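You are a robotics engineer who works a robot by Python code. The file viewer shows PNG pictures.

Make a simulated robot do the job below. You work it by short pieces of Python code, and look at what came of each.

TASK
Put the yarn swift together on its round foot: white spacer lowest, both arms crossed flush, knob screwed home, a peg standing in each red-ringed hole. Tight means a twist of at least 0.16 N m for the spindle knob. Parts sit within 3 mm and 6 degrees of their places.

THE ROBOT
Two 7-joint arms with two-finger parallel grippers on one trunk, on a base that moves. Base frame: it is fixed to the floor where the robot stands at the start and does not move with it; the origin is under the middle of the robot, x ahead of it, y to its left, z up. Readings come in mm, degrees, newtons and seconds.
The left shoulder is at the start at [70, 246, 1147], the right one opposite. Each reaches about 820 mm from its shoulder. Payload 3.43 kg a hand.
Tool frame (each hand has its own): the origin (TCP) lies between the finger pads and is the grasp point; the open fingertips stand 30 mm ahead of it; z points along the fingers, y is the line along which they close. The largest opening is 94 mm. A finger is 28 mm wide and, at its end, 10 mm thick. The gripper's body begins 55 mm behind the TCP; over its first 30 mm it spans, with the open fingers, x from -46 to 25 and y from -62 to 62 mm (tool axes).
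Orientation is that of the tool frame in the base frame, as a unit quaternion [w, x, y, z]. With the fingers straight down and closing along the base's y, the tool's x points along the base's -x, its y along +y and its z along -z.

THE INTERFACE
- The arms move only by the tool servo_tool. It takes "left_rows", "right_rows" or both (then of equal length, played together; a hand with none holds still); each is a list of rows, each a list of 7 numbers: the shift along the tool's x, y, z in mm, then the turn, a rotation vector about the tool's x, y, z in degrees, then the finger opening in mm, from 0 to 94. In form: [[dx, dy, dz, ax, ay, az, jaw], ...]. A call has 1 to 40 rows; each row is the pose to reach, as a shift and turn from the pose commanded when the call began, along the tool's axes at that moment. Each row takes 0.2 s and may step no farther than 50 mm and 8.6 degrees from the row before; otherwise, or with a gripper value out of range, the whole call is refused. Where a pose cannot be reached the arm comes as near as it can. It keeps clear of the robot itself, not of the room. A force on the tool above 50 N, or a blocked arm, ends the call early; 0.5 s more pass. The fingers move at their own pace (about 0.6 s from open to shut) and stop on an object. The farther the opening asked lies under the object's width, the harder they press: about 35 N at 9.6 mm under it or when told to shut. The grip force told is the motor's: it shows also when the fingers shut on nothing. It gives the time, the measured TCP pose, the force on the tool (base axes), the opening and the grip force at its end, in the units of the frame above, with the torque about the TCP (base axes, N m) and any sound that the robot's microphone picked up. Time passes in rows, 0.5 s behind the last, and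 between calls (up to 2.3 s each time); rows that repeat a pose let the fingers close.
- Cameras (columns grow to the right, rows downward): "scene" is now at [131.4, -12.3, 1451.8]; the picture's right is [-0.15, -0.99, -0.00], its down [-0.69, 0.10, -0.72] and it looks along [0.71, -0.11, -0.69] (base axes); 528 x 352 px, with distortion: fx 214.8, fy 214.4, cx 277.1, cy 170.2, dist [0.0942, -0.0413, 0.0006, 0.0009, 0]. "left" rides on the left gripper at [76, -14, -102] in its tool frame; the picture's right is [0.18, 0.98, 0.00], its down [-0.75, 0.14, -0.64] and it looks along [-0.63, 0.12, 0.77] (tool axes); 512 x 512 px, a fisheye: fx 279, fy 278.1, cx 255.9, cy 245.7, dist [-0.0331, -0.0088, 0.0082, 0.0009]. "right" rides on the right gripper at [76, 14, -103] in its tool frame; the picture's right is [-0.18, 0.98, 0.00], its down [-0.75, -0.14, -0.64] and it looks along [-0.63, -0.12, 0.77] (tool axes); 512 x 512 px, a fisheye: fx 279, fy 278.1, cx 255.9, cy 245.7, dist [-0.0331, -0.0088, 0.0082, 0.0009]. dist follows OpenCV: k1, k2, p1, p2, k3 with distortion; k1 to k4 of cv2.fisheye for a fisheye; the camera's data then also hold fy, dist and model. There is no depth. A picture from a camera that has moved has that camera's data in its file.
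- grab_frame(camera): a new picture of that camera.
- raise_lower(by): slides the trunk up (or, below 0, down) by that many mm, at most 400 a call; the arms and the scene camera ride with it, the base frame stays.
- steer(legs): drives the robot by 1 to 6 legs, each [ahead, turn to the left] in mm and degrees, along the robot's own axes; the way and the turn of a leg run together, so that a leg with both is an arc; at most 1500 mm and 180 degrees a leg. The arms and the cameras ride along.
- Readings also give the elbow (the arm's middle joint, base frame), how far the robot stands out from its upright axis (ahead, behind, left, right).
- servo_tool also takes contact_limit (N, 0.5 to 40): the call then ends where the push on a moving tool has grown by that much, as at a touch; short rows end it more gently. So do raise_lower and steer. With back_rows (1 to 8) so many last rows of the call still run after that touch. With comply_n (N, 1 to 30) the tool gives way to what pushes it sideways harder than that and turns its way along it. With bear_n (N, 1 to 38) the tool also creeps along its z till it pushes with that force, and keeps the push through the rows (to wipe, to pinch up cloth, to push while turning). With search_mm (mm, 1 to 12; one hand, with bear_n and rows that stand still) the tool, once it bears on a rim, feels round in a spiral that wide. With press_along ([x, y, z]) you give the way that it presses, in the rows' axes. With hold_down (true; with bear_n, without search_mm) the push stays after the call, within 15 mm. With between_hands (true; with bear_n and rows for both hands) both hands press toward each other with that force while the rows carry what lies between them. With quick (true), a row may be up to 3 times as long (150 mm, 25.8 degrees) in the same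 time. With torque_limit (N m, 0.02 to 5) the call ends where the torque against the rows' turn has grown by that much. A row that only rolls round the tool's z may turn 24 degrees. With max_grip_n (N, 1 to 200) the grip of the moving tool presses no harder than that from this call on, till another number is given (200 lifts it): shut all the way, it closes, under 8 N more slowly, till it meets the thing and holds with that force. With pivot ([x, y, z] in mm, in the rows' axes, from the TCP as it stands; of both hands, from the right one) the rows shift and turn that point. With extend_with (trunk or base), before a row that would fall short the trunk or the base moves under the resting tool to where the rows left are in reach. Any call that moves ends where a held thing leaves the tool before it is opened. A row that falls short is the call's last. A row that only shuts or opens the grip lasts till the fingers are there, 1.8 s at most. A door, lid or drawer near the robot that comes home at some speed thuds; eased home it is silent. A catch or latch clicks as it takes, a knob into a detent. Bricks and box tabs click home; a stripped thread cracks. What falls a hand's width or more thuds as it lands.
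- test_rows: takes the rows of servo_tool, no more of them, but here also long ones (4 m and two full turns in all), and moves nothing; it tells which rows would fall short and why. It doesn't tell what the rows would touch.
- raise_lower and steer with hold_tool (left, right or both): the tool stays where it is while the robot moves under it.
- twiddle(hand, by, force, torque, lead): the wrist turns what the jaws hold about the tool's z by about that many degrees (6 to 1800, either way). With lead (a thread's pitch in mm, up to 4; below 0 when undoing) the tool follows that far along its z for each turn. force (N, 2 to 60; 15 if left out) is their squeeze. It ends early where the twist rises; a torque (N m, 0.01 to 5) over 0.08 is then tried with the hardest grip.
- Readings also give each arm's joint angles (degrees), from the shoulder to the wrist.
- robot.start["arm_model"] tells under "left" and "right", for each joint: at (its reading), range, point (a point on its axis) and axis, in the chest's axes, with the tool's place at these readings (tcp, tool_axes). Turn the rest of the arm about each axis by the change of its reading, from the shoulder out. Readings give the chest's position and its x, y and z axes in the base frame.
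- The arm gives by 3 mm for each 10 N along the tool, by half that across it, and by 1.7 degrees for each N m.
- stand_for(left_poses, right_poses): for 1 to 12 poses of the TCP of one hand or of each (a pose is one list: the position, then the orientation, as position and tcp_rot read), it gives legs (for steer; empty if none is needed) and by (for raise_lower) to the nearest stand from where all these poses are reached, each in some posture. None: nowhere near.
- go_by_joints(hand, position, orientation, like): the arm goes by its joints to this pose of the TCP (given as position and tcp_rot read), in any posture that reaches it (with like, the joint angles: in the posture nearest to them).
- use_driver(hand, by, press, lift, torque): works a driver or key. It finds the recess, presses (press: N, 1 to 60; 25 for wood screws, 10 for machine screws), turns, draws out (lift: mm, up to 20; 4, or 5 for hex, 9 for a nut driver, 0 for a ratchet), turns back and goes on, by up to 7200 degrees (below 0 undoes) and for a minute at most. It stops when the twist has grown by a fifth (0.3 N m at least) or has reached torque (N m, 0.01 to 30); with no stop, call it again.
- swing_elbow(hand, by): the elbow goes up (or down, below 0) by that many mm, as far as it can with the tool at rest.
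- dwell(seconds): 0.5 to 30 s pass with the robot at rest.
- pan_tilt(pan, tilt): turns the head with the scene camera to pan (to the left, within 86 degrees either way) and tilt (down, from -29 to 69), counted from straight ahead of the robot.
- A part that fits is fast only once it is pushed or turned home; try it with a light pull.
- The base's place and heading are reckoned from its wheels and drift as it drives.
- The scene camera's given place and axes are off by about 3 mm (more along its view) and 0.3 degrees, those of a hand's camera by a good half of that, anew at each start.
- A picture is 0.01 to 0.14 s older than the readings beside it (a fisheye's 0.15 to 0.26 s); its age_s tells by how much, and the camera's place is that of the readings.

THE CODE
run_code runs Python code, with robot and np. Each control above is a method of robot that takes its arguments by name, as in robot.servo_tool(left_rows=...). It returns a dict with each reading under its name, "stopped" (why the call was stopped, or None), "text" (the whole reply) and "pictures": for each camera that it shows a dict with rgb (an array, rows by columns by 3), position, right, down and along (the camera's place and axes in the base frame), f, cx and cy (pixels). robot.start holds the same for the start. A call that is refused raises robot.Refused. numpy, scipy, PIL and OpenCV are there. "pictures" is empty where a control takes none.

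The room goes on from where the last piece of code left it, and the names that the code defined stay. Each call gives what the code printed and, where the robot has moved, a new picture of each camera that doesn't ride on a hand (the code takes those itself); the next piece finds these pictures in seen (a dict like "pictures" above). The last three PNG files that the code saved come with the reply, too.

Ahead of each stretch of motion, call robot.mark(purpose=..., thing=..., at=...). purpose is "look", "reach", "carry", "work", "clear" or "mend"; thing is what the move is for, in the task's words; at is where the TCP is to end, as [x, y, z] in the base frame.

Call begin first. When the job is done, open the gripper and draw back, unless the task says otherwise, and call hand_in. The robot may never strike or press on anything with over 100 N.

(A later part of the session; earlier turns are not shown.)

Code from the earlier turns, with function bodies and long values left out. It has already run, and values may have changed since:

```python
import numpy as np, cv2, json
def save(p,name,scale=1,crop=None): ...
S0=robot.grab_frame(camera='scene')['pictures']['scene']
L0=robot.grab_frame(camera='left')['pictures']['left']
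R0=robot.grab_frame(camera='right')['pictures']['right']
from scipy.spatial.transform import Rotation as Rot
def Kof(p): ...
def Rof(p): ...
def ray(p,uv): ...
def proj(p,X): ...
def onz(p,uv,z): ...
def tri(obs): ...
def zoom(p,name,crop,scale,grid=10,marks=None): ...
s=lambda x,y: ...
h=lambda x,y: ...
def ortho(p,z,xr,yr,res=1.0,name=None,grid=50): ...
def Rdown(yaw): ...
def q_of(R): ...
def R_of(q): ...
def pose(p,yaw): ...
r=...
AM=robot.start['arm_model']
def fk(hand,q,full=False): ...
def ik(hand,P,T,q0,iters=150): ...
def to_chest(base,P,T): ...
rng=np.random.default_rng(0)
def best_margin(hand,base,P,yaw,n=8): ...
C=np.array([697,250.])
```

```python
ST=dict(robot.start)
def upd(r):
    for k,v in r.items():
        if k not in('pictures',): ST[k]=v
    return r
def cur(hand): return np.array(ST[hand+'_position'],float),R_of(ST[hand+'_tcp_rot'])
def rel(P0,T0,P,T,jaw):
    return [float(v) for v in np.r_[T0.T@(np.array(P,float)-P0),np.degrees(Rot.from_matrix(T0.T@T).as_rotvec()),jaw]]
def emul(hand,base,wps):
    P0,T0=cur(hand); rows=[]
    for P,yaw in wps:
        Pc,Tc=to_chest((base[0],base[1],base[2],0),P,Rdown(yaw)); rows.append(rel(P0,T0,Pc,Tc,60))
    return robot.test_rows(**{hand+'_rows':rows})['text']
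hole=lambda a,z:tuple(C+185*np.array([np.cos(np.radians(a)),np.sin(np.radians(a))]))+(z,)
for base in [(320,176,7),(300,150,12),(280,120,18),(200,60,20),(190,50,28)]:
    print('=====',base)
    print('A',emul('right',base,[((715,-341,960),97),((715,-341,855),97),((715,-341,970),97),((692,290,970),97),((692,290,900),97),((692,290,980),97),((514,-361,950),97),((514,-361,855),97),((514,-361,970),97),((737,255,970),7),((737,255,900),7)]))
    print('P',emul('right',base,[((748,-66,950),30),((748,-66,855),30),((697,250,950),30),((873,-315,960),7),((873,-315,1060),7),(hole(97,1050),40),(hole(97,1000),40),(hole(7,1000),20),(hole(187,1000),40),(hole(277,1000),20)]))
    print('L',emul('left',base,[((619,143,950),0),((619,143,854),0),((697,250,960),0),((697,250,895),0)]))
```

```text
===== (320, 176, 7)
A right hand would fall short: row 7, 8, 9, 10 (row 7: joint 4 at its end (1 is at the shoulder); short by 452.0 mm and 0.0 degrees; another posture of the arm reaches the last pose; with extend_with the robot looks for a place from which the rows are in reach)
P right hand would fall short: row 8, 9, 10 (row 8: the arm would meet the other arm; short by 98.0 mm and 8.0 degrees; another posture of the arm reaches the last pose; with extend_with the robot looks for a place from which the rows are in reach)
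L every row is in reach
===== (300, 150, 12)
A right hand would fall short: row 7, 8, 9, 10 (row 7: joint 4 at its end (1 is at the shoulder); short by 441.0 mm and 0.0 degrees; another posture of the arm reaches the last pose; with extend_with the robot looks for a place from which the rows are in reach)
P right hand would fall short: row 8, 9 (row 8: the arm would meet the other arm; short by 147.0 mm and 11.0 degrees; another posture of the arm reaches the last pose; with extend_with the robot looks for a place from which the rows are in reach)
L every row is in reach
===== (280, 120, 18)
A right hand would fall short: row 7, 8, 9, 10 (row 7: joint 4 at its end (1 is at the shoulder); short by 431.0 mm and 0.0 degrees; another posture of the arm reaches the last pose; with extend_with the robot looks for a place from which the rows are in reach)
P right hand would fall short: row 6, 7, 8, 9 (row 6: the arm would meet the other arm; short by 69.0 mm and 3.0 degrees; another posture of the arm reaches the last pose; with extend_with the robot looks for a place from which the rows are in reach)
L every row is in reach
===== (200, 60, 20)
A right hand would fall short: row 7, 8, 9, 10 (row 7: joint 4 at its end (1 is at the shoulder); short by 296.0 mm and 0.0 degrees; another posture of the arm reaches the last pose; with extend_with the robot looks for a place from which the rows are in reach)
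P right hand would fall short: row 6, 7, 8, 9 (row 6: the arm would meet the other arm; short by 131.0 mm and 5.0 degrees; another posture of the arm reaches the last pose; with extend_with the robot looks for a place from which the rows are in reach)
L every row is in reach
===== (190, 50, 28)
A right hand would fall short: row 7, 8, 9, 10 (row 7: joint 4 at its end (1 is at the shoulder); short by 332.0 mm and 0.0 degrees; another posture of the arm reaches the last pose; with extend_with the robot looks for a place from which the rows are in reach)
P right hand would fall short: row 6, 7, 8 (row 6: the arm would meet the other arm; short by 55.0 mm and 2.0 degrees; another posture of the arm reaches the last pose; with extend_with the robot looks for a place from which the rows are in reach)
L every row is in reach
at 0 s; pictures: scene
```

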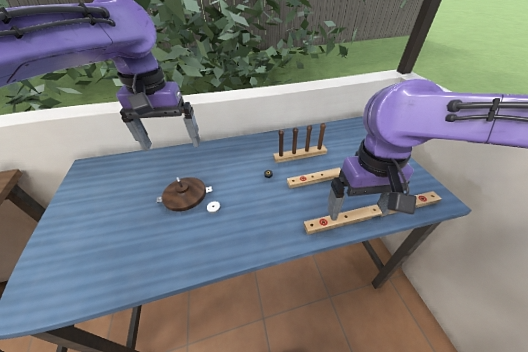

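```python
for base in [(320,176,7),(300,150,12),(280,140,16),(280,120,18),(200,60,20),(190,50,28)]:
    print('=====',base)
    print('A',emul('right',base,[((715,-341,960),97),((715,-341,855),97),((715,-341,970),97),((760,-50,990),97),((692,290,970),97),((692,290,900),97),((692,290,980),97),((770,0,1000),97),((700,-250,990),97),((514,-361,950),97),((514,-361,855),97),((514,-361,950),97),((700,-250,990),90),((770,0,1000),60),((737,255,970),7),((737,255,900),7)]))
    print('A2',emul('right',base,[((720,-381,960),-83),((720,-381,855),-83),((720,-381,970),-83),((760,-50,1020),-40),((737,255,970),7),((737,255,900),7),((737,255,980),7),((770,0,1000),60),((700,-250,990),97),((514,-361,950),97),((514,-361,855),97),((514,-361,950),97),((700,-250,990),97),((770,0,1000),97),((692,290,970),97),((692,290,900),97)]))
```

```text
===== (320, 176, 7)
A right hand would fall short: row 10, 11, 12 (row 10: joint 2 at its end (1 is at the shoulder); short by 39.0 mm and 0.0 degrees; another posture of the arm reaches the last pose; with extend_with the robot looks for a place from which the rows are in reach)
A2 right hand would fall short: row 10, 11, 12 (row 10: joint 2 at its end (1 is at the shoulder); short by 39.0 mm and 0.0 degrees; another posture of the arm reaches the last pose; with extend_with the robot looks for a place from which the rows are in reach)
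===== (300, 150, 12)
A right hand would fall short: row 10, 11, 12, 13 (row 10: joint 2 at its end (1 is at the shoulder); short by 69.0 mm and 0.0 degrees; another posture of the arm reaches the last pose; with extend_with the robot looks for a place from which the rows are in reach)
A2 right hand would fall short: row 10, 11, 12, 13 (row 10: joint 2 at its end (1 is at the shoulder); short by 69.0 mm and 0.0 degrees; another posture of the arm reaches the last pose; with extend_with the robot looks for a place from which the rows are in reach)
===== (280, 140, 16)
A right hand would fall short: row 10, 11, 12, 13 (row 10: joint 2 at its end (1 is at the shoulder); short by 84.0 mm and 0.0 degrees; another posture of the arm reaches the last pose; with extend_with the robot looks for a place from which the rows are in reach)
A2 right hand would fall short: row 10, 11, 12, 13 (row 10: joint 2 at its end (1 is at the shoulder); short by 84.0 mm and 0.0 degrees; another posture of the arm reaches the last pose; with extend_with the robot looks for a place from which the rows are in reach)
===== (280, 120, 18)
A right hand would fall short: row 10, 11, 12, 13 (row 10: joint 2 at its end (1 is at the shoulder); short by 101.0 mm and 0.0 degrees; another posture of the arm reaches the last pose; with extend_with the robot looks for a place from which the rows are in reach)
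A2 right hand would fall short: row 10, 11, 12, 13 (row 10: joint 2 at its end (1 is at the shoulder); short by 100.0 mm and 0.0 degrees; another posture of the arm reaches the last pose; with extend_with the robot looks for a place from which the rows are in reach)
===== (200, 60, 20)
A right hand would fall short: row 10, 11, 12 (row 10: joint 2 at its end (1 is at the shoulder); short by 22.0 mm and 0.0 degrees; another posture of the arm reaches the last pose; with extend_with the robot looks for a place from which the rows are in reach)
A2 right hand would fall short: row 10, 11, 12 (row 10: joint 2 at its end (1 is at the shoulder); short by 23.0 mm and 0.0 degrees; another posture of the arm reaches the last pose; with extend_with the robot looks for a place from which the rows are in reach)
===== (190, 50, 28)
A right hand would fall short: row 10, 11, 12, 13 (row 10: joint 2 at its end (1 is at the shoulder); short by 79.0 mm and 0.0 degrees; another posture of the arm reaches the last pose; with extend_with the robot looks for a place from which the rows are in reach)
A2 right hand would fall short: row 10, 11, 12, 13 (row 10: joint 2 at its end (1 is at the shoulder); short by 78.0 mm and 0.0 degrees; another posture of the arm reaches the last pose; with extend_with the robot looks for a place from which the rows are in reach)
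at 0 s; pictures: scene
```

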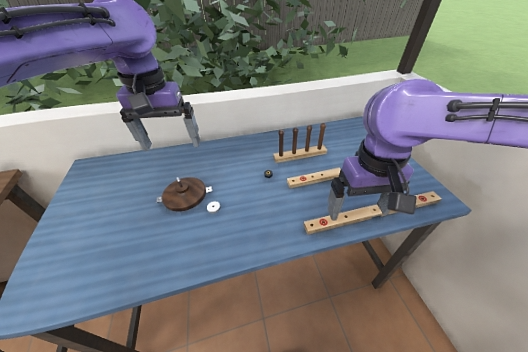

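```python
print('legs',onz(R0,[h(857,133),h(328,257)],0), onz(S0,[s(1128,862)],0))
for base in [(215,115,10),(225,110,10)]:
    print('=====',base)
    print('A',emul('right',base,[((715,-341,960),97),((715,-341,855),97),((715,-341,970),97),((740,-50,990),97),((692,290,970),97),((692,290,900),97),((692,290,980),97),((720,0,1000),97),((660,-250,990),97),((514,-361,950),97),((514,-361,855),97),((514,-361,950),97),((640,-250,990),90),((700,0,1000),60),((737,255,970),7),((737,255,900),7),((737,255,980),7),((748,-66,950),30),((748,-66,855),30),((697,250,950),30)]))
    print('L',emul('left',base,[((619,143,950),0),((619,143,854),0),((697,250,960),0),((697,250,895),0),((697,250,980),0),((560,520,1020),-60)]))
```

```text
legs [[ 367.7  608.8    0. ]
 [ 526.8 -663.8    0. ]] [[ 517.4 -675.4    0. ]]
===== (215, 115, 10)
A every row is in reach
L every row is in reach
===== (225, 110, 10)
A every row is in reach
L every row is in reach
at 0 s; pictures: scene
```

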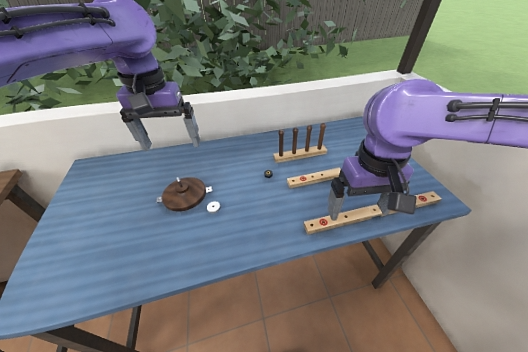

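```python
robot.mark(purpose='reach',thing='white spacer',at=[619,143,854])
r=upd(robot.steer(legs=[[40,32.5],[168,0],[45,-22.5]]))
print(r['text'])
def grab(c): return robot.grab_frame(camera=c)['pictures'][c]
S1,L1,R1=grab('scene'),grab('left'),grab('right')
save(S1,'s.png',3); save(L1,'l.png',2); save(R1,'r.png',2)
```

```text
clock: 4.9
left_position: [746.6, 386.0, 1173.7]
left_tcp_rot: [0.0, -0.091, 0.996, 0.0]
left_wrist_force: [0.2, -0.7, -0.8]
left_moment: [0.02, 0.0, 0.02]
left_opening: 94.1
left_gripper_force: 0.0
left_joint angles: [149.7, 3.9, 19.2, 70.5, 17.1, -98.1, 46.8]
left_elbow: [413.3, 415.9, 1382.1]
right_position: [622.3, -19.5, 1109.3]
right_tcp_rot: [0.0, -0.093, 0.996, 0.001]
right_wrist_force: [-0.4, 0.8, -0.4]
right_moment: [0.0, 0.04, 0.01]
right_opening: 93.7
right_gripper_force: 0.1
right_joint angles: [169.6, 46.7, 33.1, 126.5, -17.7, -93.0, 76.3]
right_elbow: [432.1, -291.2, 1349.2]
trunk travel left (down, up): [-727.0, 113.0]
robot x, y, heading: [225.6, 116.6, 10.5]
stands out: [623.0, 272.0, 320.0, 523.0]
chest position: [222.2, 121.4, 1147.5]
chest axes: [[0.9832, 0.1824, 0.0002], [-0.1824, 0.9832, -0.0002], [-0.0002, 0.0002, 1.0]]
head pan, tilt: [-8.5, 44.0]
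at 5 s; pictures: scene, s.png, l.png, r.png
```

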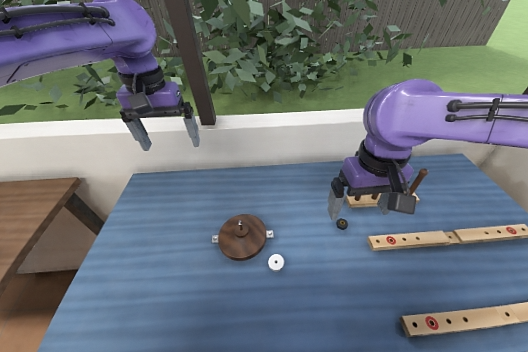

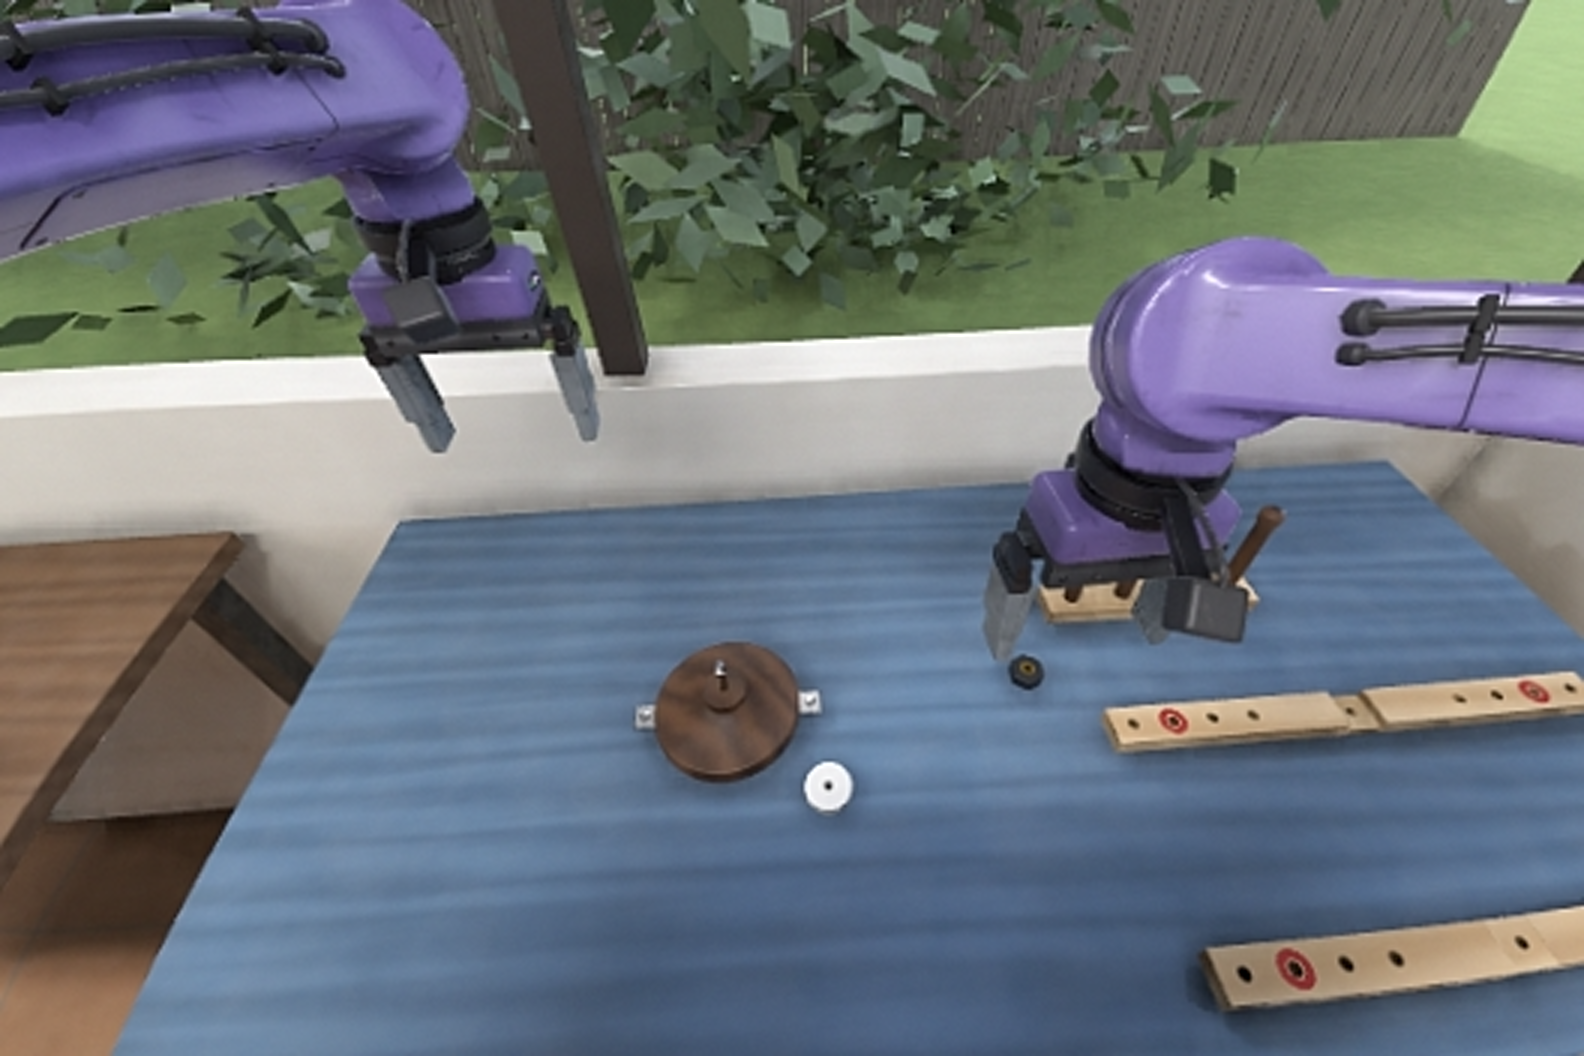

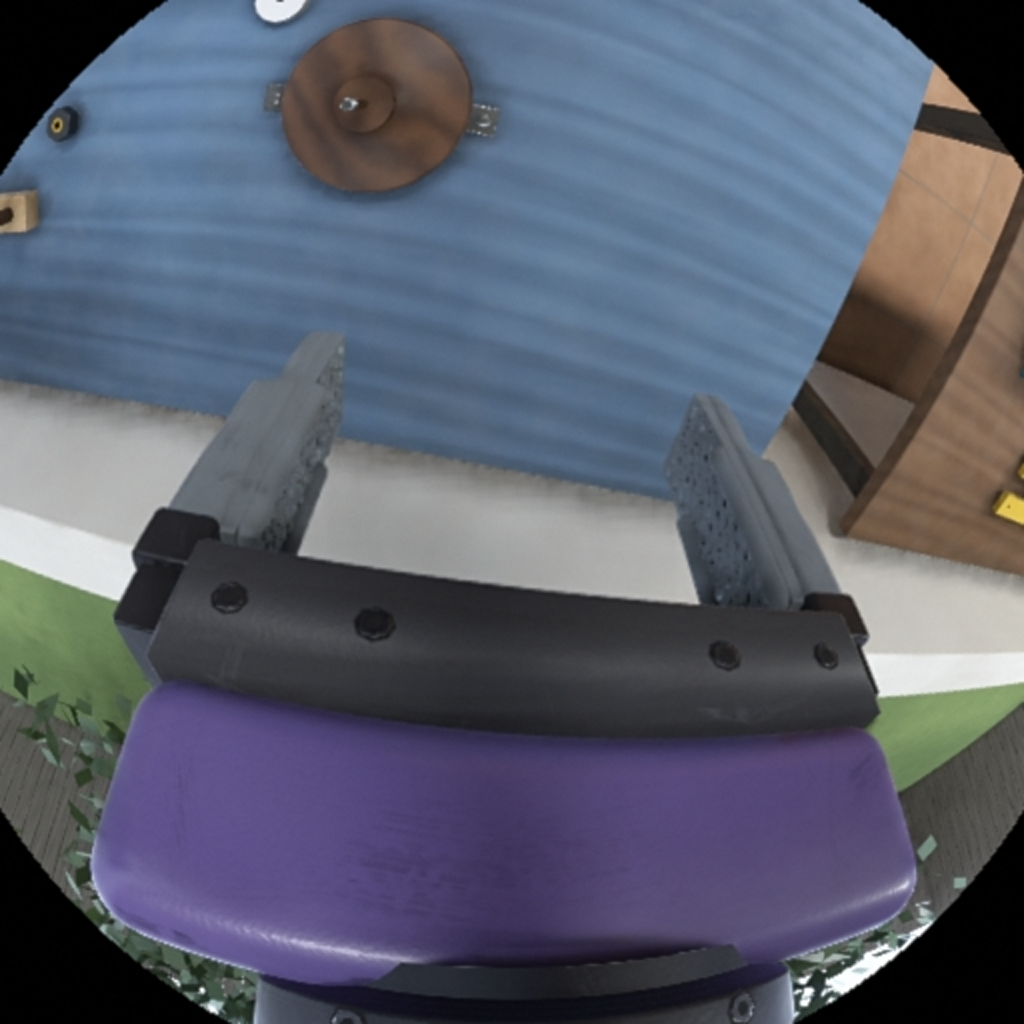

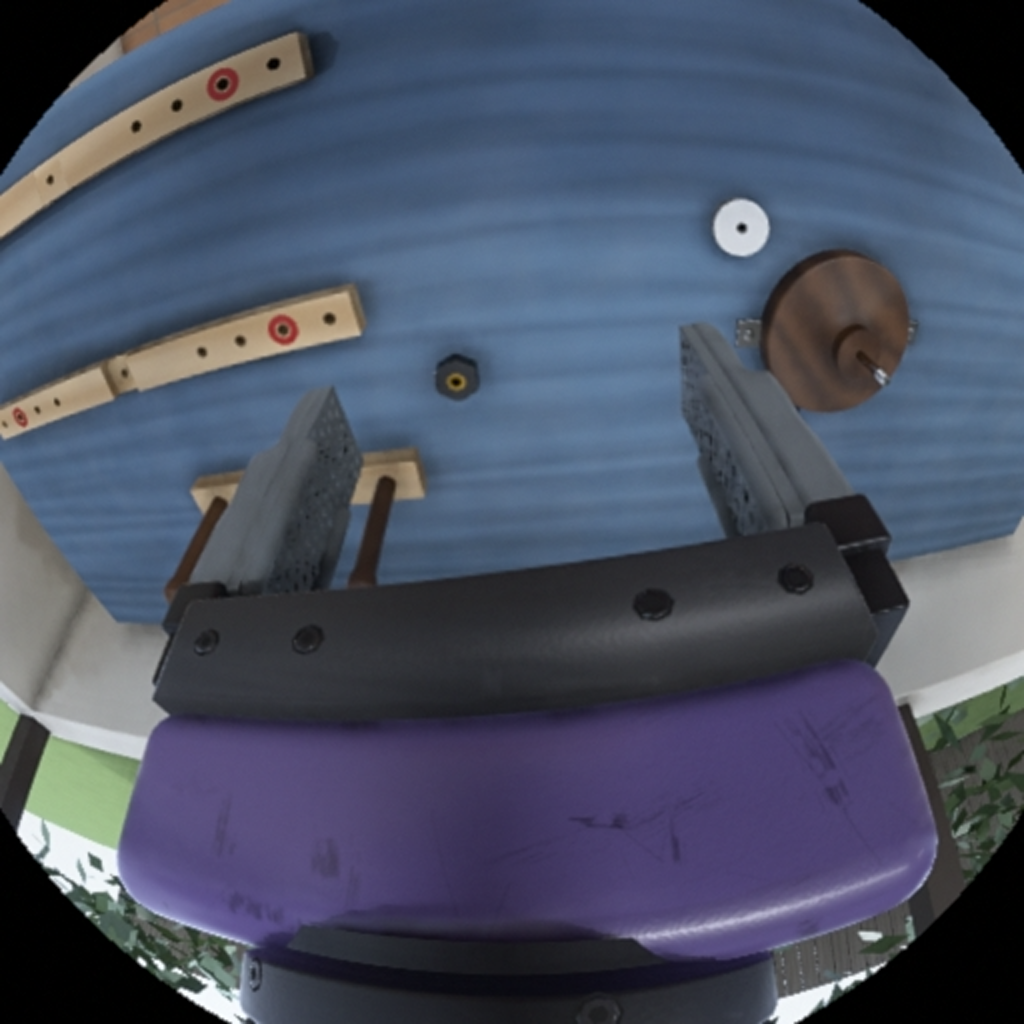

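```python
print('spacer',tri([(S1,s(828,785.5)),(R1,h(741.5,228))]))
print('spindle top',tri([(S1,s(719.5,664)),(L1,h(344,104)),(R1,h(885,380))]))
print('hub',tri([(S1,s(724,688)),(L1,h(363,103)),(R1,h(861,356))]))
print('knob',tri([(S1,s(1027,668)),(L1,h(57,125)),(R1,h(456,382))]))
print('near arm red L',tri([(S1,s(1295,968.5)),(R1,h(222.5,84))]))
print('near arm centre',tri([(S1,s(1522,942.5)),(R1,h(50,179.5))]))
print('far arm red L',tri([(S1,s(1173,720.5)),(R1,h(283,330))]))
print('far arm centre',tri([(S1,s(1354,712)),(R1,h(124.5,373))]))
print('far arm red R',tri([(S1,s(1533,691.5)),(R1,h(20,417))]))
print('bracket screw',tri([(S1,s(810,701)),(L1,h(275,97)),(R1,h(749,333))]))
zoom(S1,'a.png',(205,205,295,280),11)
zoom(R1,'b.png',(345,90,470,215),8)
zoom(R1,'c.png',(0,10,260,260),4);
```

```text
spacer (array([619.5, 145.7, 833.2]), [array([0.1, 0.3]), array([0.3, 0.5])])
spindle top (array([697.9, 252.8, 909.7]), [array([0.2, 0.6]), array([ 0.7, -0.5]), array([0.1, 1.7])])
hub (array([697.5, 254. , 869. ]), [array([-0.1,  0.2]), array([ 0. , -0.2]), array([-0.1,  0.6])])
knob (array([749.6, -62.2, 842.4]), [array([-0.3,  0.2]), array([ 0.2, -0.5]), array([-0.7,  1. ])])
near arm red L (array([ 497.4, -214.8,  839.6]), [array([-0.6, -0. ]), array([-0.8,  0.1])])
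near arm centre (array([ 522.2, -406.1,  832.5]), [array([-0.6,  0.3]), array([-0.7,  0.5])])
far arm red L (array([ 690.5, -186.7,  855.3]), [array([-0.6, -0.2]), array([-0.9, -0.2])])
far arm centre (array([ 736.2, -401.1,  805.4]), [array([-0.7,  0.7]), array([-0.9,  1.1])])
far arm red R (array([ 760.2, -585.5,  821.8]), [array([-0.1,  0.4]), array([-0.1,  0.5])])
bracket screw (array([708.1, 168.8, 827.9]), [array([-0.1,  0.5]), array([ 0.3, -0.6]), array([-0.2,  1.6])])
at 5 s; pictures: a.png, b.png, c.png
```

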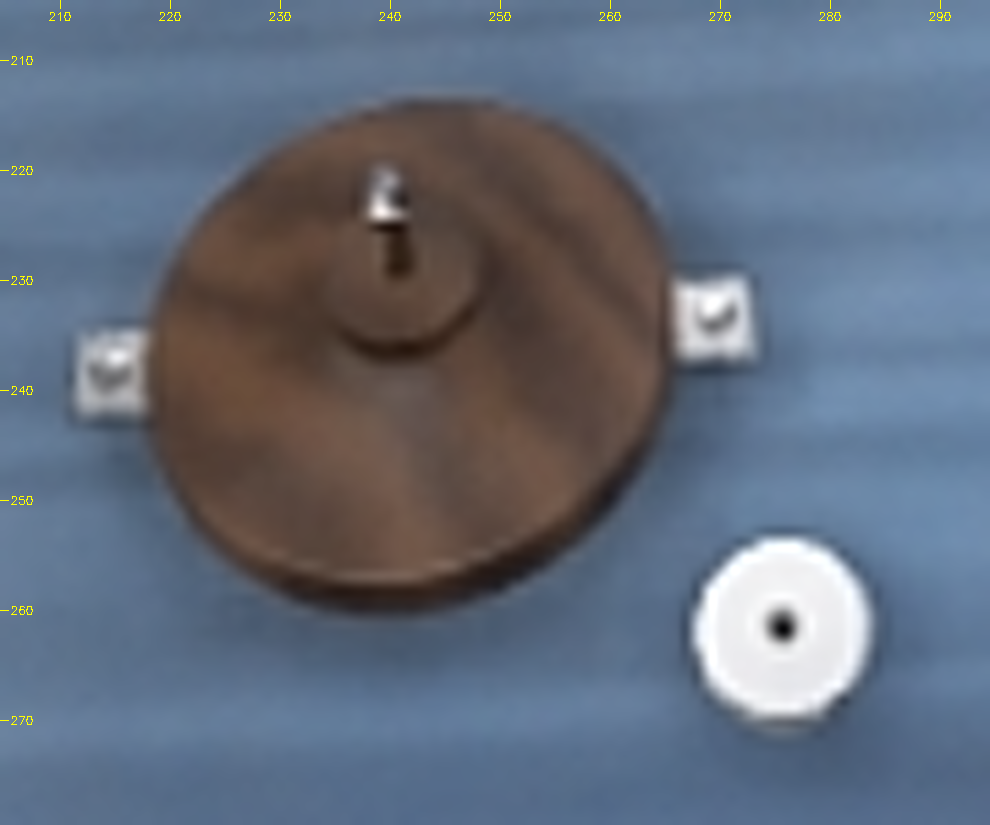

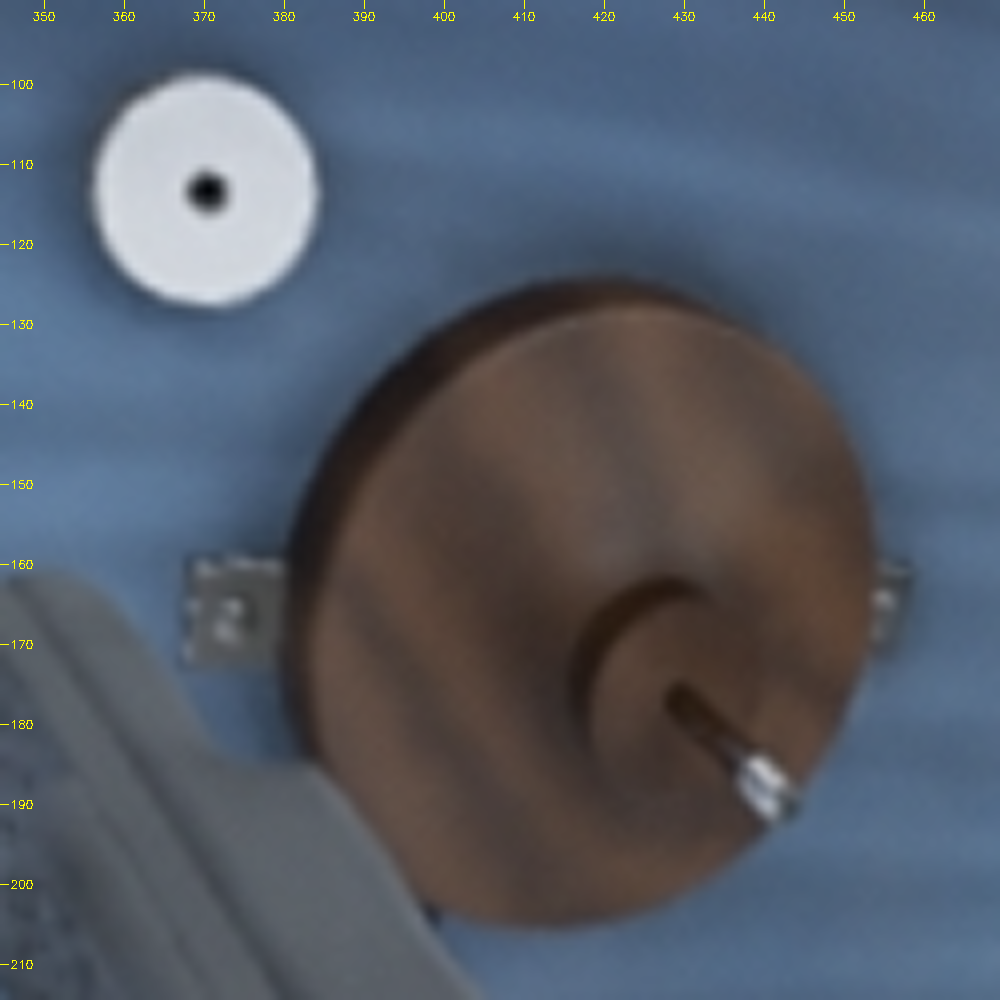

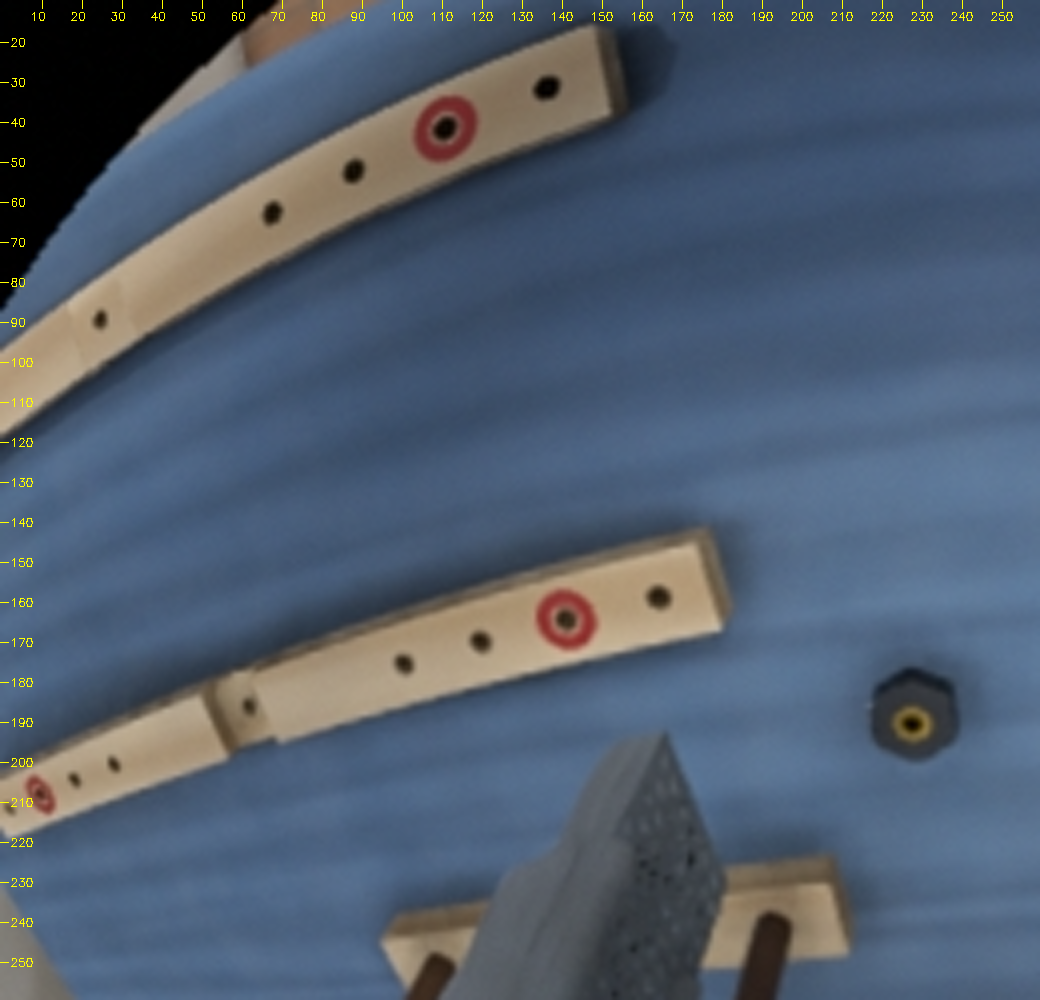

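```python
from scipy.interpolate import PchipInterpolator
def path(hand,wps,vmax=42,wmax=7.5,n=None,start=None):
    """wps: (P,T or yaw,jaw); smooth rows from the measured pose"""
    P0,T0=start if start is not None else cur(hand)
    j0=JAW[hand]
    Ps=[P0];Ts=[T0];Js=[j0]
    for P,T,j in wps:
        Ps.append(np.array(P,float)); Ts.append(Rdown(T) if np.isscalar(T) else T); Js.append(j)
    rv=[Rot.from_matrix(Ts[i].T@Ts[i+1]).as_rotvec() for i in range(len(wps))]
    seg=[max(np.linalg.norm(Ps[i+1]-Ps[i])/vmax,np.degrees(np.linalg.norm(rv[i]))/wmax,1e-3) for i in range(len(wps))]
    u=np.r_[0,np.cumsum(seg)]; f=PchipInterpolator(u,np.array(Ps))
    N=n or max(1,int(np.ceil(u[-1]))+(1 if u[-1]>1 else 0))
    while True:
        w=np.ones(N)
        if N>=3: w[0]=w[-1]=0.5
        ss=np.cumsum(w)/w.sum()*u[-1]; rows=[];ok=True;pp,tp=P0,T0
        for x in ss:
            x=min(x,u[-1]); i=min(np.searchsorted(u,x,side='right')-1,len(seg)-1); a=(x-u[i])/seg[i]
            T=Ts[i]@Rot.from_rotvec(rv[i]*a).as_matrix(); P=f(x)
            if np.linalg.norm(P-pp)>49 or np.degrees(Rot.from_matrix(tp.T@T).magnitude())>8.4: ok=False
            pp,tp=P,T
            rows.append(rel(P0,T0,P,T,float(np.clip(Js[i+1],0,94))))
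        if ok: return rows
        N+=1
JAW={'left':94,'right':94}
def brief(r,hands=('left','right')):
    for hd in hands:
        if hd+'_position' not in r: continue
        T=R_of(r[hd+'_tcp_rot']); yaw=np.degrees(np.arctan2(-T[1,0],-T[0,0]))
        print(hd,r[hd+'_position'],'yaw %.2f tilt(%.2f,%.2f)'%(yaw,np.degrees(T[0,2]),np.degrees(T[1,2])),'F',r[hd+'_wrist_force'],'M',r[hd+'_moment'],'open',r[hd+'_opening'],'grip',r[hd+'_gripper_force'],'q',np.round(r[hd+'_joint angles']).astype(int).tolist())
    known=('left_','right_','clock','trunk travel','robot x','stands out','chest','head pan')
    ex=[l for l in r['text'].split('\n') if not l.startswith(known)]
    print('t',r.get('clock'),'chest z',r['chest position'][2],'stopped:',r['stopped'],ex)
def go(left=None,right=None,vmax=42,wmax=7.5,**kw):
    W={k:v for k,v in (('left',left),('right',right)) if v is not None}
    rows={k:path(k,v,vmax,wmax) for k,v in W.items()}
    N=max(len(v) for v in rows.values())
    rows={k:path(k,v,vmax,wmax,n=N) for k,v in W.items()}
    args={k+'_rows':v for k,v in rows.items()}
    t=robot.test_rows(**args)['text']
    if 'every row is in reach' not in t: raise RuntimeError(t)
    r=upd(robot.servo_tool(**args,**kw))
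    for k,v in W.items(): JAW[k]=v[-1][2]
    brief(r,W.keys()); return r
robot.mark(purpose='reach',thing='white spacer',at=[619.5,145.7,855])
r=go(left=[((632,175,1010),10,64),((619.5,145.7,925),10,64)],right=[((690,-260,1070),70,58),((719,-378,945),97.4,58)])
S2,L2,R2=grab('scene'),grab('left'),grab('right')
save(S2,'s.png',2); save(L2,'l.png',2); save(R2,'r.png',2)
```

```text
left [620.9, 145.3, 924.1] yaw 9.98 tilt(0.09,0.24) F [0.6, -0.4, 0.4] M [-0.01, 0.0, -0.01] open 63.9 grip 0.1 q [141, -14, 42, 102, -12, -49, 72]
right [719.6, -377.9, 944.7] yaw 96.97 tilt(0.17,-0.15) F [1.0, -0.3, 0.6] M [0.0, 0.03, -0.04] open 57.9 grip 0.0 q [149, 103, 38, 95, -59, -120, -49]
t 8.9 chest z 1147.7 stopped: None ["left joints allow a turn about the tool's z of: [300.0, 0.0]", "right joints allow a turn about the tool's z of: [220.0, -130.0]"]
at 9 s; pictures: scene, s.png, l.png, r.png
```

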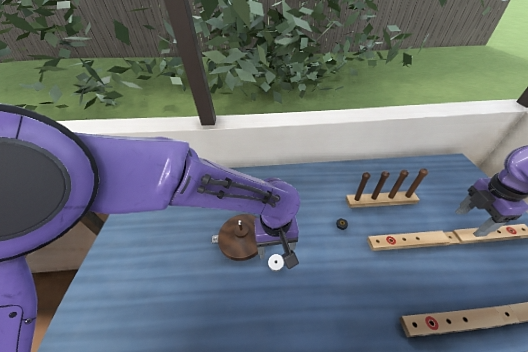

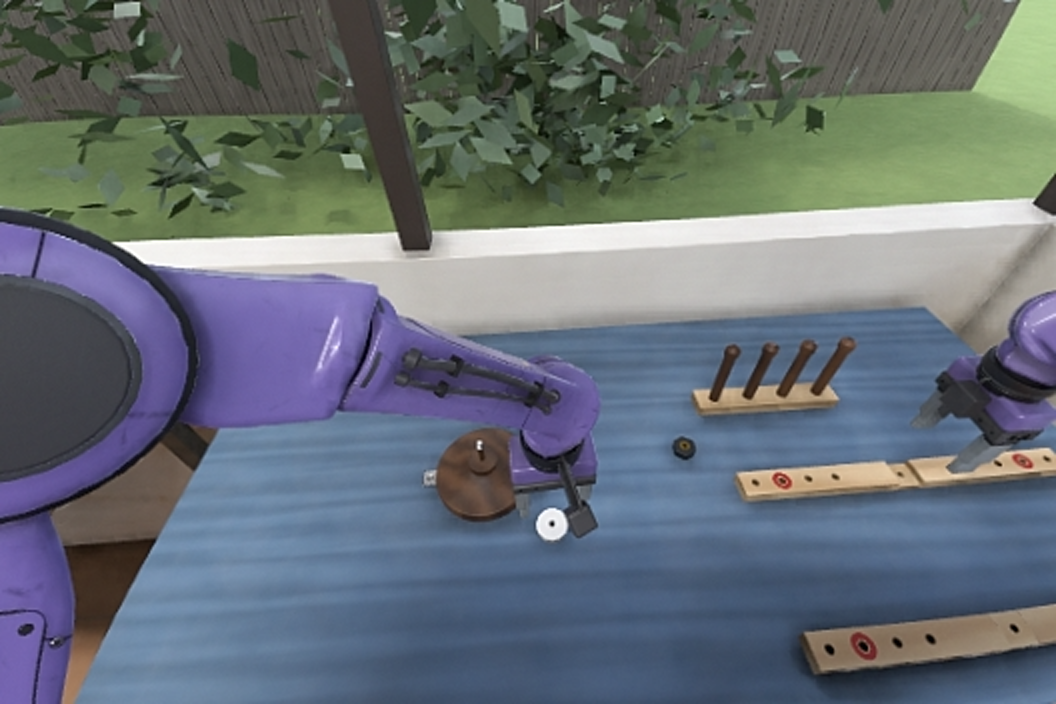

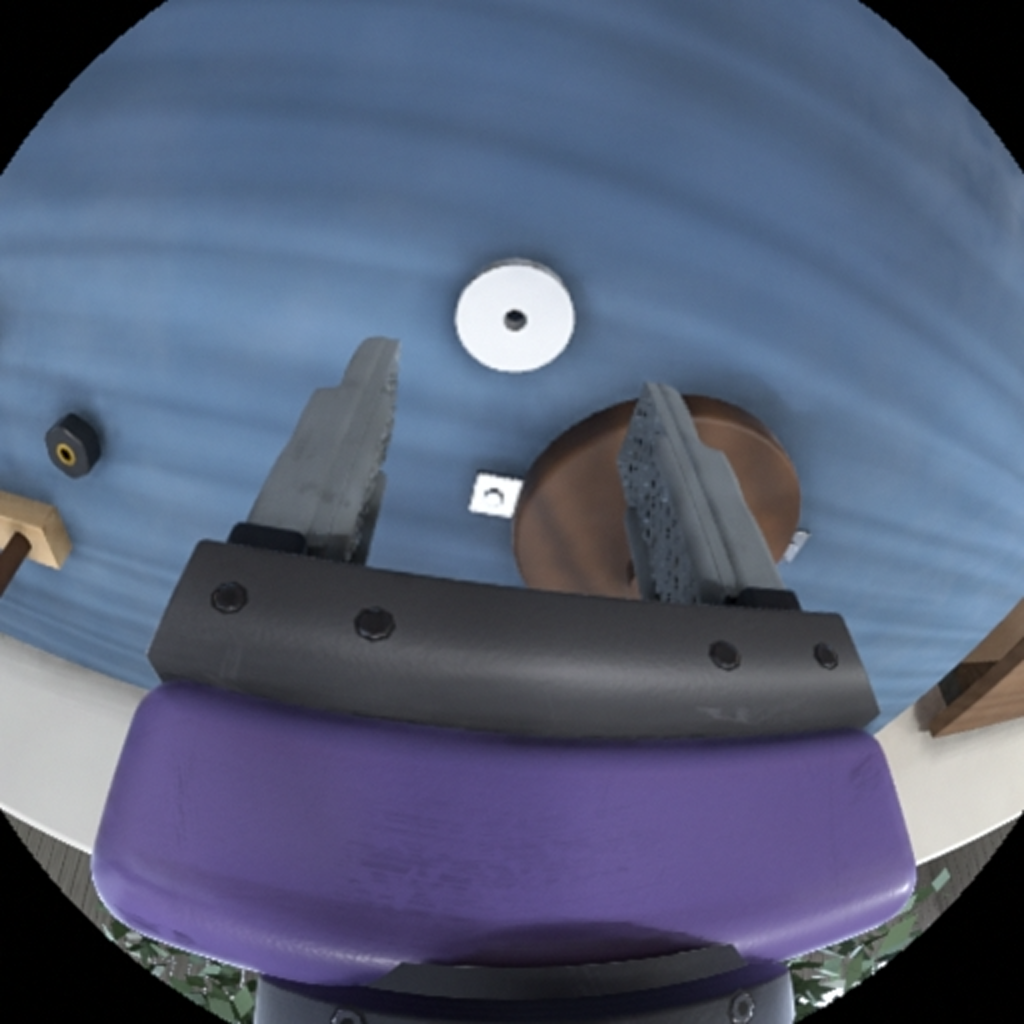

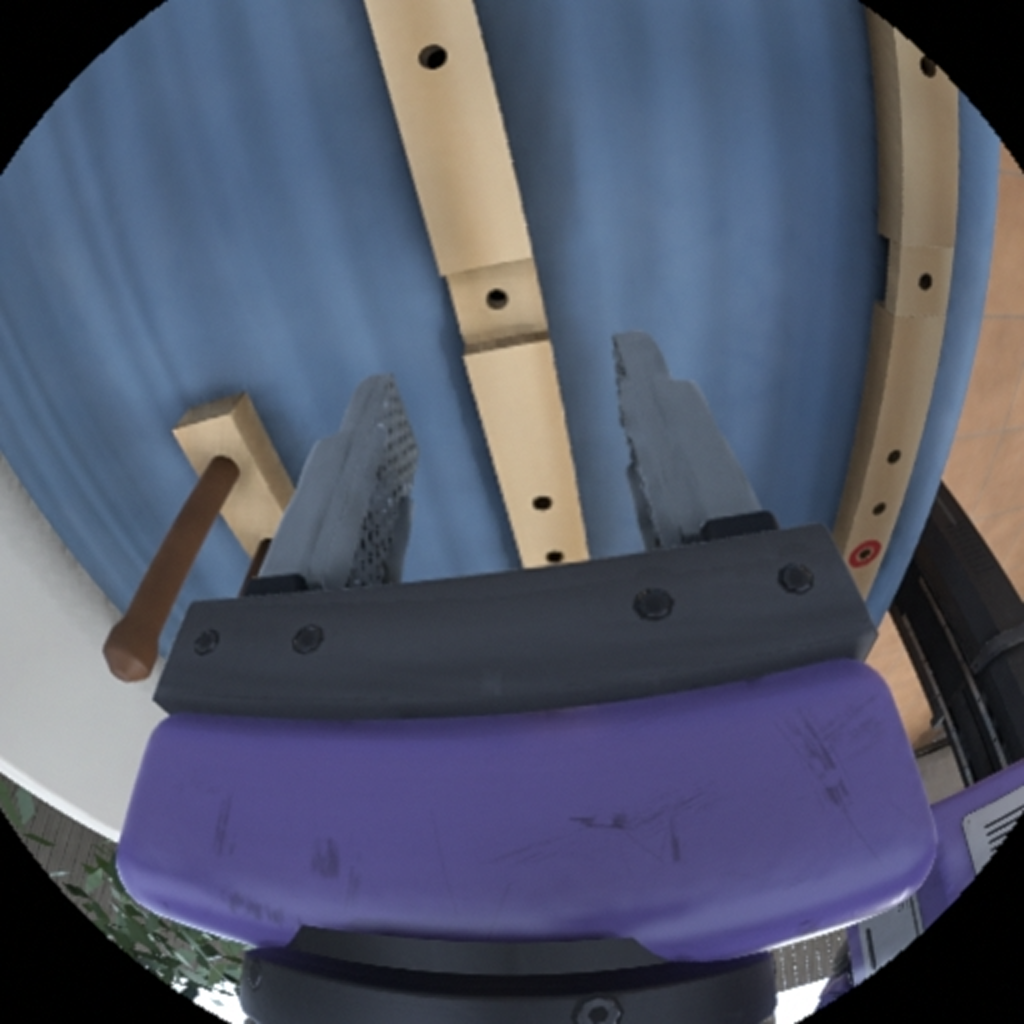

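```python
from scipy.optimize import least_squares
from scipy import ndimage as ndi
def blob(p,uv,rad=5,ch=None):
    u,v=uv; sc=6; R=int(rad+2); x0=int(round(u))-R; y0=int(round(v))-R
    im=p['rgb'].astype(np.float32); g=im[...,0] if ch is None else im[...,ch]
    xs=x0+np.arange((2*R)*sc+1)/sc; ys=y0+np.arange((2*R)*sc+1)/sc
    X,Y=np.meshgrid(xs,ys); G=cv2.remap(np.ascontiguousarray(g),X.astype(np.float32),Y.astype(np.float32),cv2.INTER_CUBIC,borderMode=cv2.BORDER_REPLICATE)
    d=np.hypot(X-u,Y-v); lo=G[d<rad*0.5].min(); hi=np.median(G[(d>rad*0.85)&(d<rad+1)])
    m=(G<lo+0.55*(hi-lo))&(d<rad+1); lab,n=ndi.label(m); k=lab.flat[np.argmin(np.where(d<rad*0.5,G,1e9))]
    m=ndi.binary_fill_holes(lab==k); return np.array([X[m].mean(),Y[m].mean()])
V={'S0':(S0,'scene',0),'L0':(L0,'left',0),'R0':(R0,'right',0),'S1':(S1,'scene',1),'L1':(L1,'left',1),'R1':(R1,'right',1),'S2':(S2,'scene',1),'L2':(L2,'left',1),'R2':(R2,'right',1)}
OBS=[]
def ob(name,view,uv,rad=None,sig=0.3):
    q=blob(V[view][0],uv,rad) if rad else np.array(uv,float)
    if np.linalg.norm(q-uv)>1.5: print('moved',name,view,uv,q)
    OBS.append((name,view,q,sig))
for a in [('sp','S0',s(640,619),3),('sp','L0',h(473,264),4),('sp','R0',h(899,442),3),('sp','S1',s(828,785.5),3),('sp','S2',s(828,785.5),3),('sp','R1',h(741.5,228),5),('sp','L2',h(515.5,320),8),
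 ('kn','L0',h(237,376),2.5),('kn','L1',h(57,125),2.5),('kn','R1',h(456,382),3),('kn','L2',h(65.5,453.5),3.5),
 ('n2','S0',s(970,666),None),('n2','L0',h(100,126),None),('n2','R0',h(536,380),None),('n2','S1',s(1295,968.5),None),('n2','R1',h(222.5,84),None),('n2','R2',h(864,554),None),
 ('n1','S0',s(935,675),3),('n1','L0',h(133,115),4),('n1','R0',h(586,367),5),('n1','S1',s(1244,973),4),('n1','R1',h(273,64),5),
 ('n3','L0',h(71,137),3),('n3','R0',h(486,394),5),('n3','S1',s(1346,963),4),('n3','R1',h(177,105),5),('n3','R2',h(879,509),5),
 ('n4','S0',s(1038,650),3),('n4','L0',h(44,148),3),('n4','R0',h(438,408),5),('n4','S1',s(1396,958),4),('n4','R1',h(136,126),5),('n4','R2',h(894,457),5),
 ('nc','S0',s(1123,630),3),('nc','S1',s(1522,942.5),4),('nc','R1',h(50,179.5),4),('nc','R2',h(925,281),6),
 ('f1','S0',s(879,542),3),('f1','L0',h(155,316),4),('f1','R0',h(627,545),4),('f1','S1',s(1133,723),3),('f1','R1',h(329,318),5),
 ('f2','S0',s(909,536),None),('f2','L0',h(125,320),None),('f2','S1',s(1173,720.5),None),('f2','R1',h(283,330),None),
 ('f3','S0',s(937,530),3),('f3','L0',h(98,324),3),('f3','S1',s(1213,718),3),('f3','R1',h(240,341),5),('f3','R2',h(555,556),None),
 ('f4','S0',s(966,524),3),('f4','L0',h(73,328),3),('f4','S1',s(1253,715),3),('f4','R1',h(202,352),5),('f4','R2',h(542,503),7),
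 ('fc','L0',h(24,335),2.5),('fc','S1',s(1354,712),2.5),('fc','R1',h(124.5,373),3),('fc','R2',h(497,298),8),
 ('f5','S1',s(1460,699),3),('f5','R2',h(433,56),9),
 ('scr','S1',s(810,701),None,0.7),('scr','L1',h(275,97),None,0.7),('scr','R1',h(749,333),None,0.7),('scr','L2',h(494,497),None,0.7),('scr','L0',h(484,360),None,0.7)]: ob(*a)
CAL={c:np.zeros(6) for c in('scene','left','right')}; STAND={0:np.zeros(3)}; REF=1
def corr(p,cam,stand=None,cal=None,st=None,nz=None):
    c=(cal or CAL)[cam]; R=Rof(p); pos=p['position']+R@c[:3]; R=R@Rot.from_rotvec(np.radians(c[3:])).as_matrix()
    if nz is not None: pos=pos+nz[:3]; R=Rot.from_rotvec(np.radians(nz[3:])).as_matrix()@R
    if stand is not None and stand!=REF:
        d=(st or STAND)[stand]; Rz=Rot.from_euler('z',d[2],degrees=True).as_matrix(); pos=Rz@pos+[d[0],d[1],0]; R=Rz@R
    q=dict(p); q.update(position=pos,right=R[:,0],down=R[:,1],along=R[:,2]); return q
def bundle(show=True):
    global PTS,VN
    names=sorted({o[0] for o in OBS}); vs=sorted({o[1] for o in OBS}); sts=sorted({V[v][2] for v in vs}-{REF})
    X0=np.array([tri([(V[o[1]][0],o[2]) for o in OBS if o[0]==n])[0] for n in names])
    cams=['scene','left','right']
    def un(x):
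        cal={c:x[6*i:6*i+6] for i,c in enumerate(cams)}; k=18
        st={s_:x[k+3*i:k+3*i+3] for i,s_ in enumerate(sts)}; k+=3*len(sts)
        nz={v:x[k+6*i:k+6*i+6] for i,v in enumerate(vs)}; k+=6*len(vs)
        return cal,st,nz,x[k:].reshape(-1,3)
    def res(x):
        cal,st,nz,X=un(x); out=[]
        for v in vs:
            p=corr(V[v][0],V[v][1],V[v][2],cal,st,nz[v]); oo=[o for o in OBS if o[1]==v]
            out.append(((proj(p,X[[names.index(o[0]) for o in oo]])-np.array([o[2] for o in oo]))/np.array([o[3] for o in oo])[:,None]).ravel())
        for c in cams: out.append(cal[c]/(np.array([2,2,3,.2,.2,.2])*(1 if c=='scene' else .6)))
        for s_ in sts: out.append(st[s_]/[8,8,1])
        for v in vs: out.append(nz[v]/[.25,.25,.25,.06,.06,.06])
        return np.concatenate(out)
    sol=least_squares(res,np.r_[np.zeros(18+3*len(sts)+6*len(vs)),X0.ravel()],loss='soft_l1',f_scale=2)
    cal,st,VN,X=un(sol.x); CAL.update(cal); STAND.update(st); PTS=dict(zip(names,X))
    sd=np.sqrt(np.diag(np.linalg.inv(sol.jac.T@sol.jac))); cs,_,_,Xs=un(sd)
    print('rms',np.sqrt(np.mean(sol.fun[:2*len(OBS)]**2)).round(2))
    for c in cams: print(c,cal[c].round(2).tolist(),cs[c].round(2).tolist())
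    print(st)
    if show:
        for n,x,e in zip(names,X,Xs): print(n,x,e)
bundle()
zoom(L2,'a.png',(218,120,298,195),12);
```

```text
moved fc S1 (451.0, 237.0) [449.5 236.6]
rms 0.33
scene [0.25, 0.86, 4.21, 0.02, -0.24, -0.16] [1.43, 1.47, 1.67, 0.12, 0.11, 0.1]
left [0.42, 0.55, 1.85, -0.05, 0.16, -0.02] [0.81, 0.9, 1.3, 0.09, 0.11, 0.07]
right [1.38, 1.96, 0.42, -0.18, 0.01, 0.03] [0.69, 1.05, 1.12, 0.12, 0.08, 0.08]
{0: array([1.6, 0.9, 0.2])}
f1 [ 695.  -152.2  840. ] [0.8 0.6 1.7]
f2 [ 701.4 -192.1  839.4] [1.2 1.2 2.4]
f3 [ 706.2 -231.5  840.1] [0.6 0.6 1.4]
f4 [ 712.1 -271.1  840.2] [0.6 0.6 1.4]
f5 [ 741.8 -478.3  842.3] [0.7 0.9 2.4]
fc [ 727.3 -374.8  830.1] [0.6 0.7 1.5]
kn [752.8 -60.2 841. ] [1.  0.7 1.5]
n1 [ 495.4 -172.9  839.9] [0.8 0.7 1.5]
n2 [ 501.  -212.3  840. ] [0.8 0.7 1.4]
n3 [ 506.2 -252.4  839.7] [0.8 0.7 1.4]
n4 [ 511.6 -292.   839.8] [0.8 0.7 1.4]
nc [ 525.6 -396.2  839.8] [0.9 0.8 1.4]
scr [710.6 171.3 826.8] [1.3 0.9 1.9]
sp [622.4 148.  830.8] [0.9 0.8 1.8]
at 9 s; pictures: a.png
```

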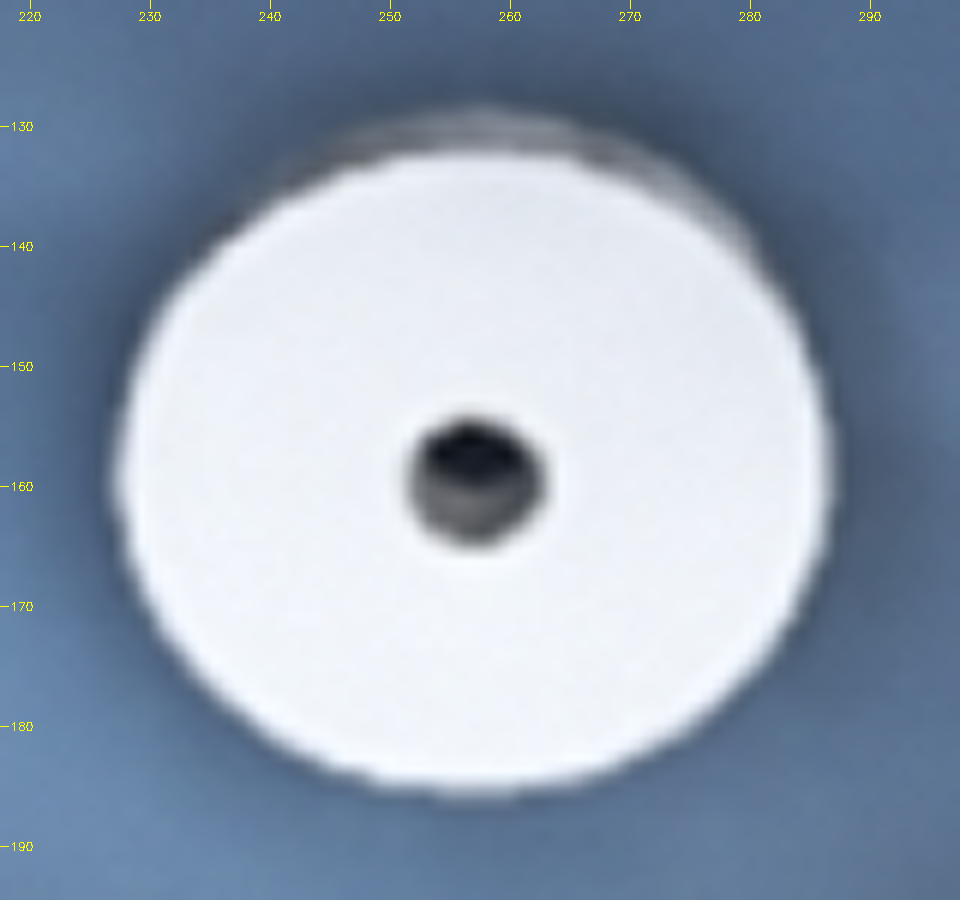

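```python
def jaw(hand,j,n=1,**kw):
    r=upd(robot.servo_tool(**{hand+'_rows':[[0,0,0,0,0,0,j]]*n},**kw)); JAW[hand]=j; brief(r,[hand]); return r
robot.mark(purpose='reach',thing='white spacer',at=[622.4,148,852.5])
r=go(left=[((622.4,148,852.8),10,64)],vmax=25)
L3=grab('left'); V['L3']=(L3,'left',1)
u=proj(corr(L3,'left'),PTS['sp']); b=blob(L3,u,11); print(u,b,onz(corr(L3,'left'),b,830.5))
save(L3,'l.png',2)
```

```text
left [622.3, 147.1, 852.7] yaw 10.10 tilt(0.03,-0.34) F [0.1, 0.7, 0.8] M [0.02, -0.01, 0.04] open 63.9 grip 0.0 q [128, -15, 40, 100, -28, -43, 80]
t 10.2 chest z 1147.4 stopped: None ["left joints allow a turn about the tool's z of: [290.0, -10.0]"]
[257.6 210.2] [256.7 204.7] [619.6 146.4 830.5]
at 10 s; pictures: scene, l.png
```

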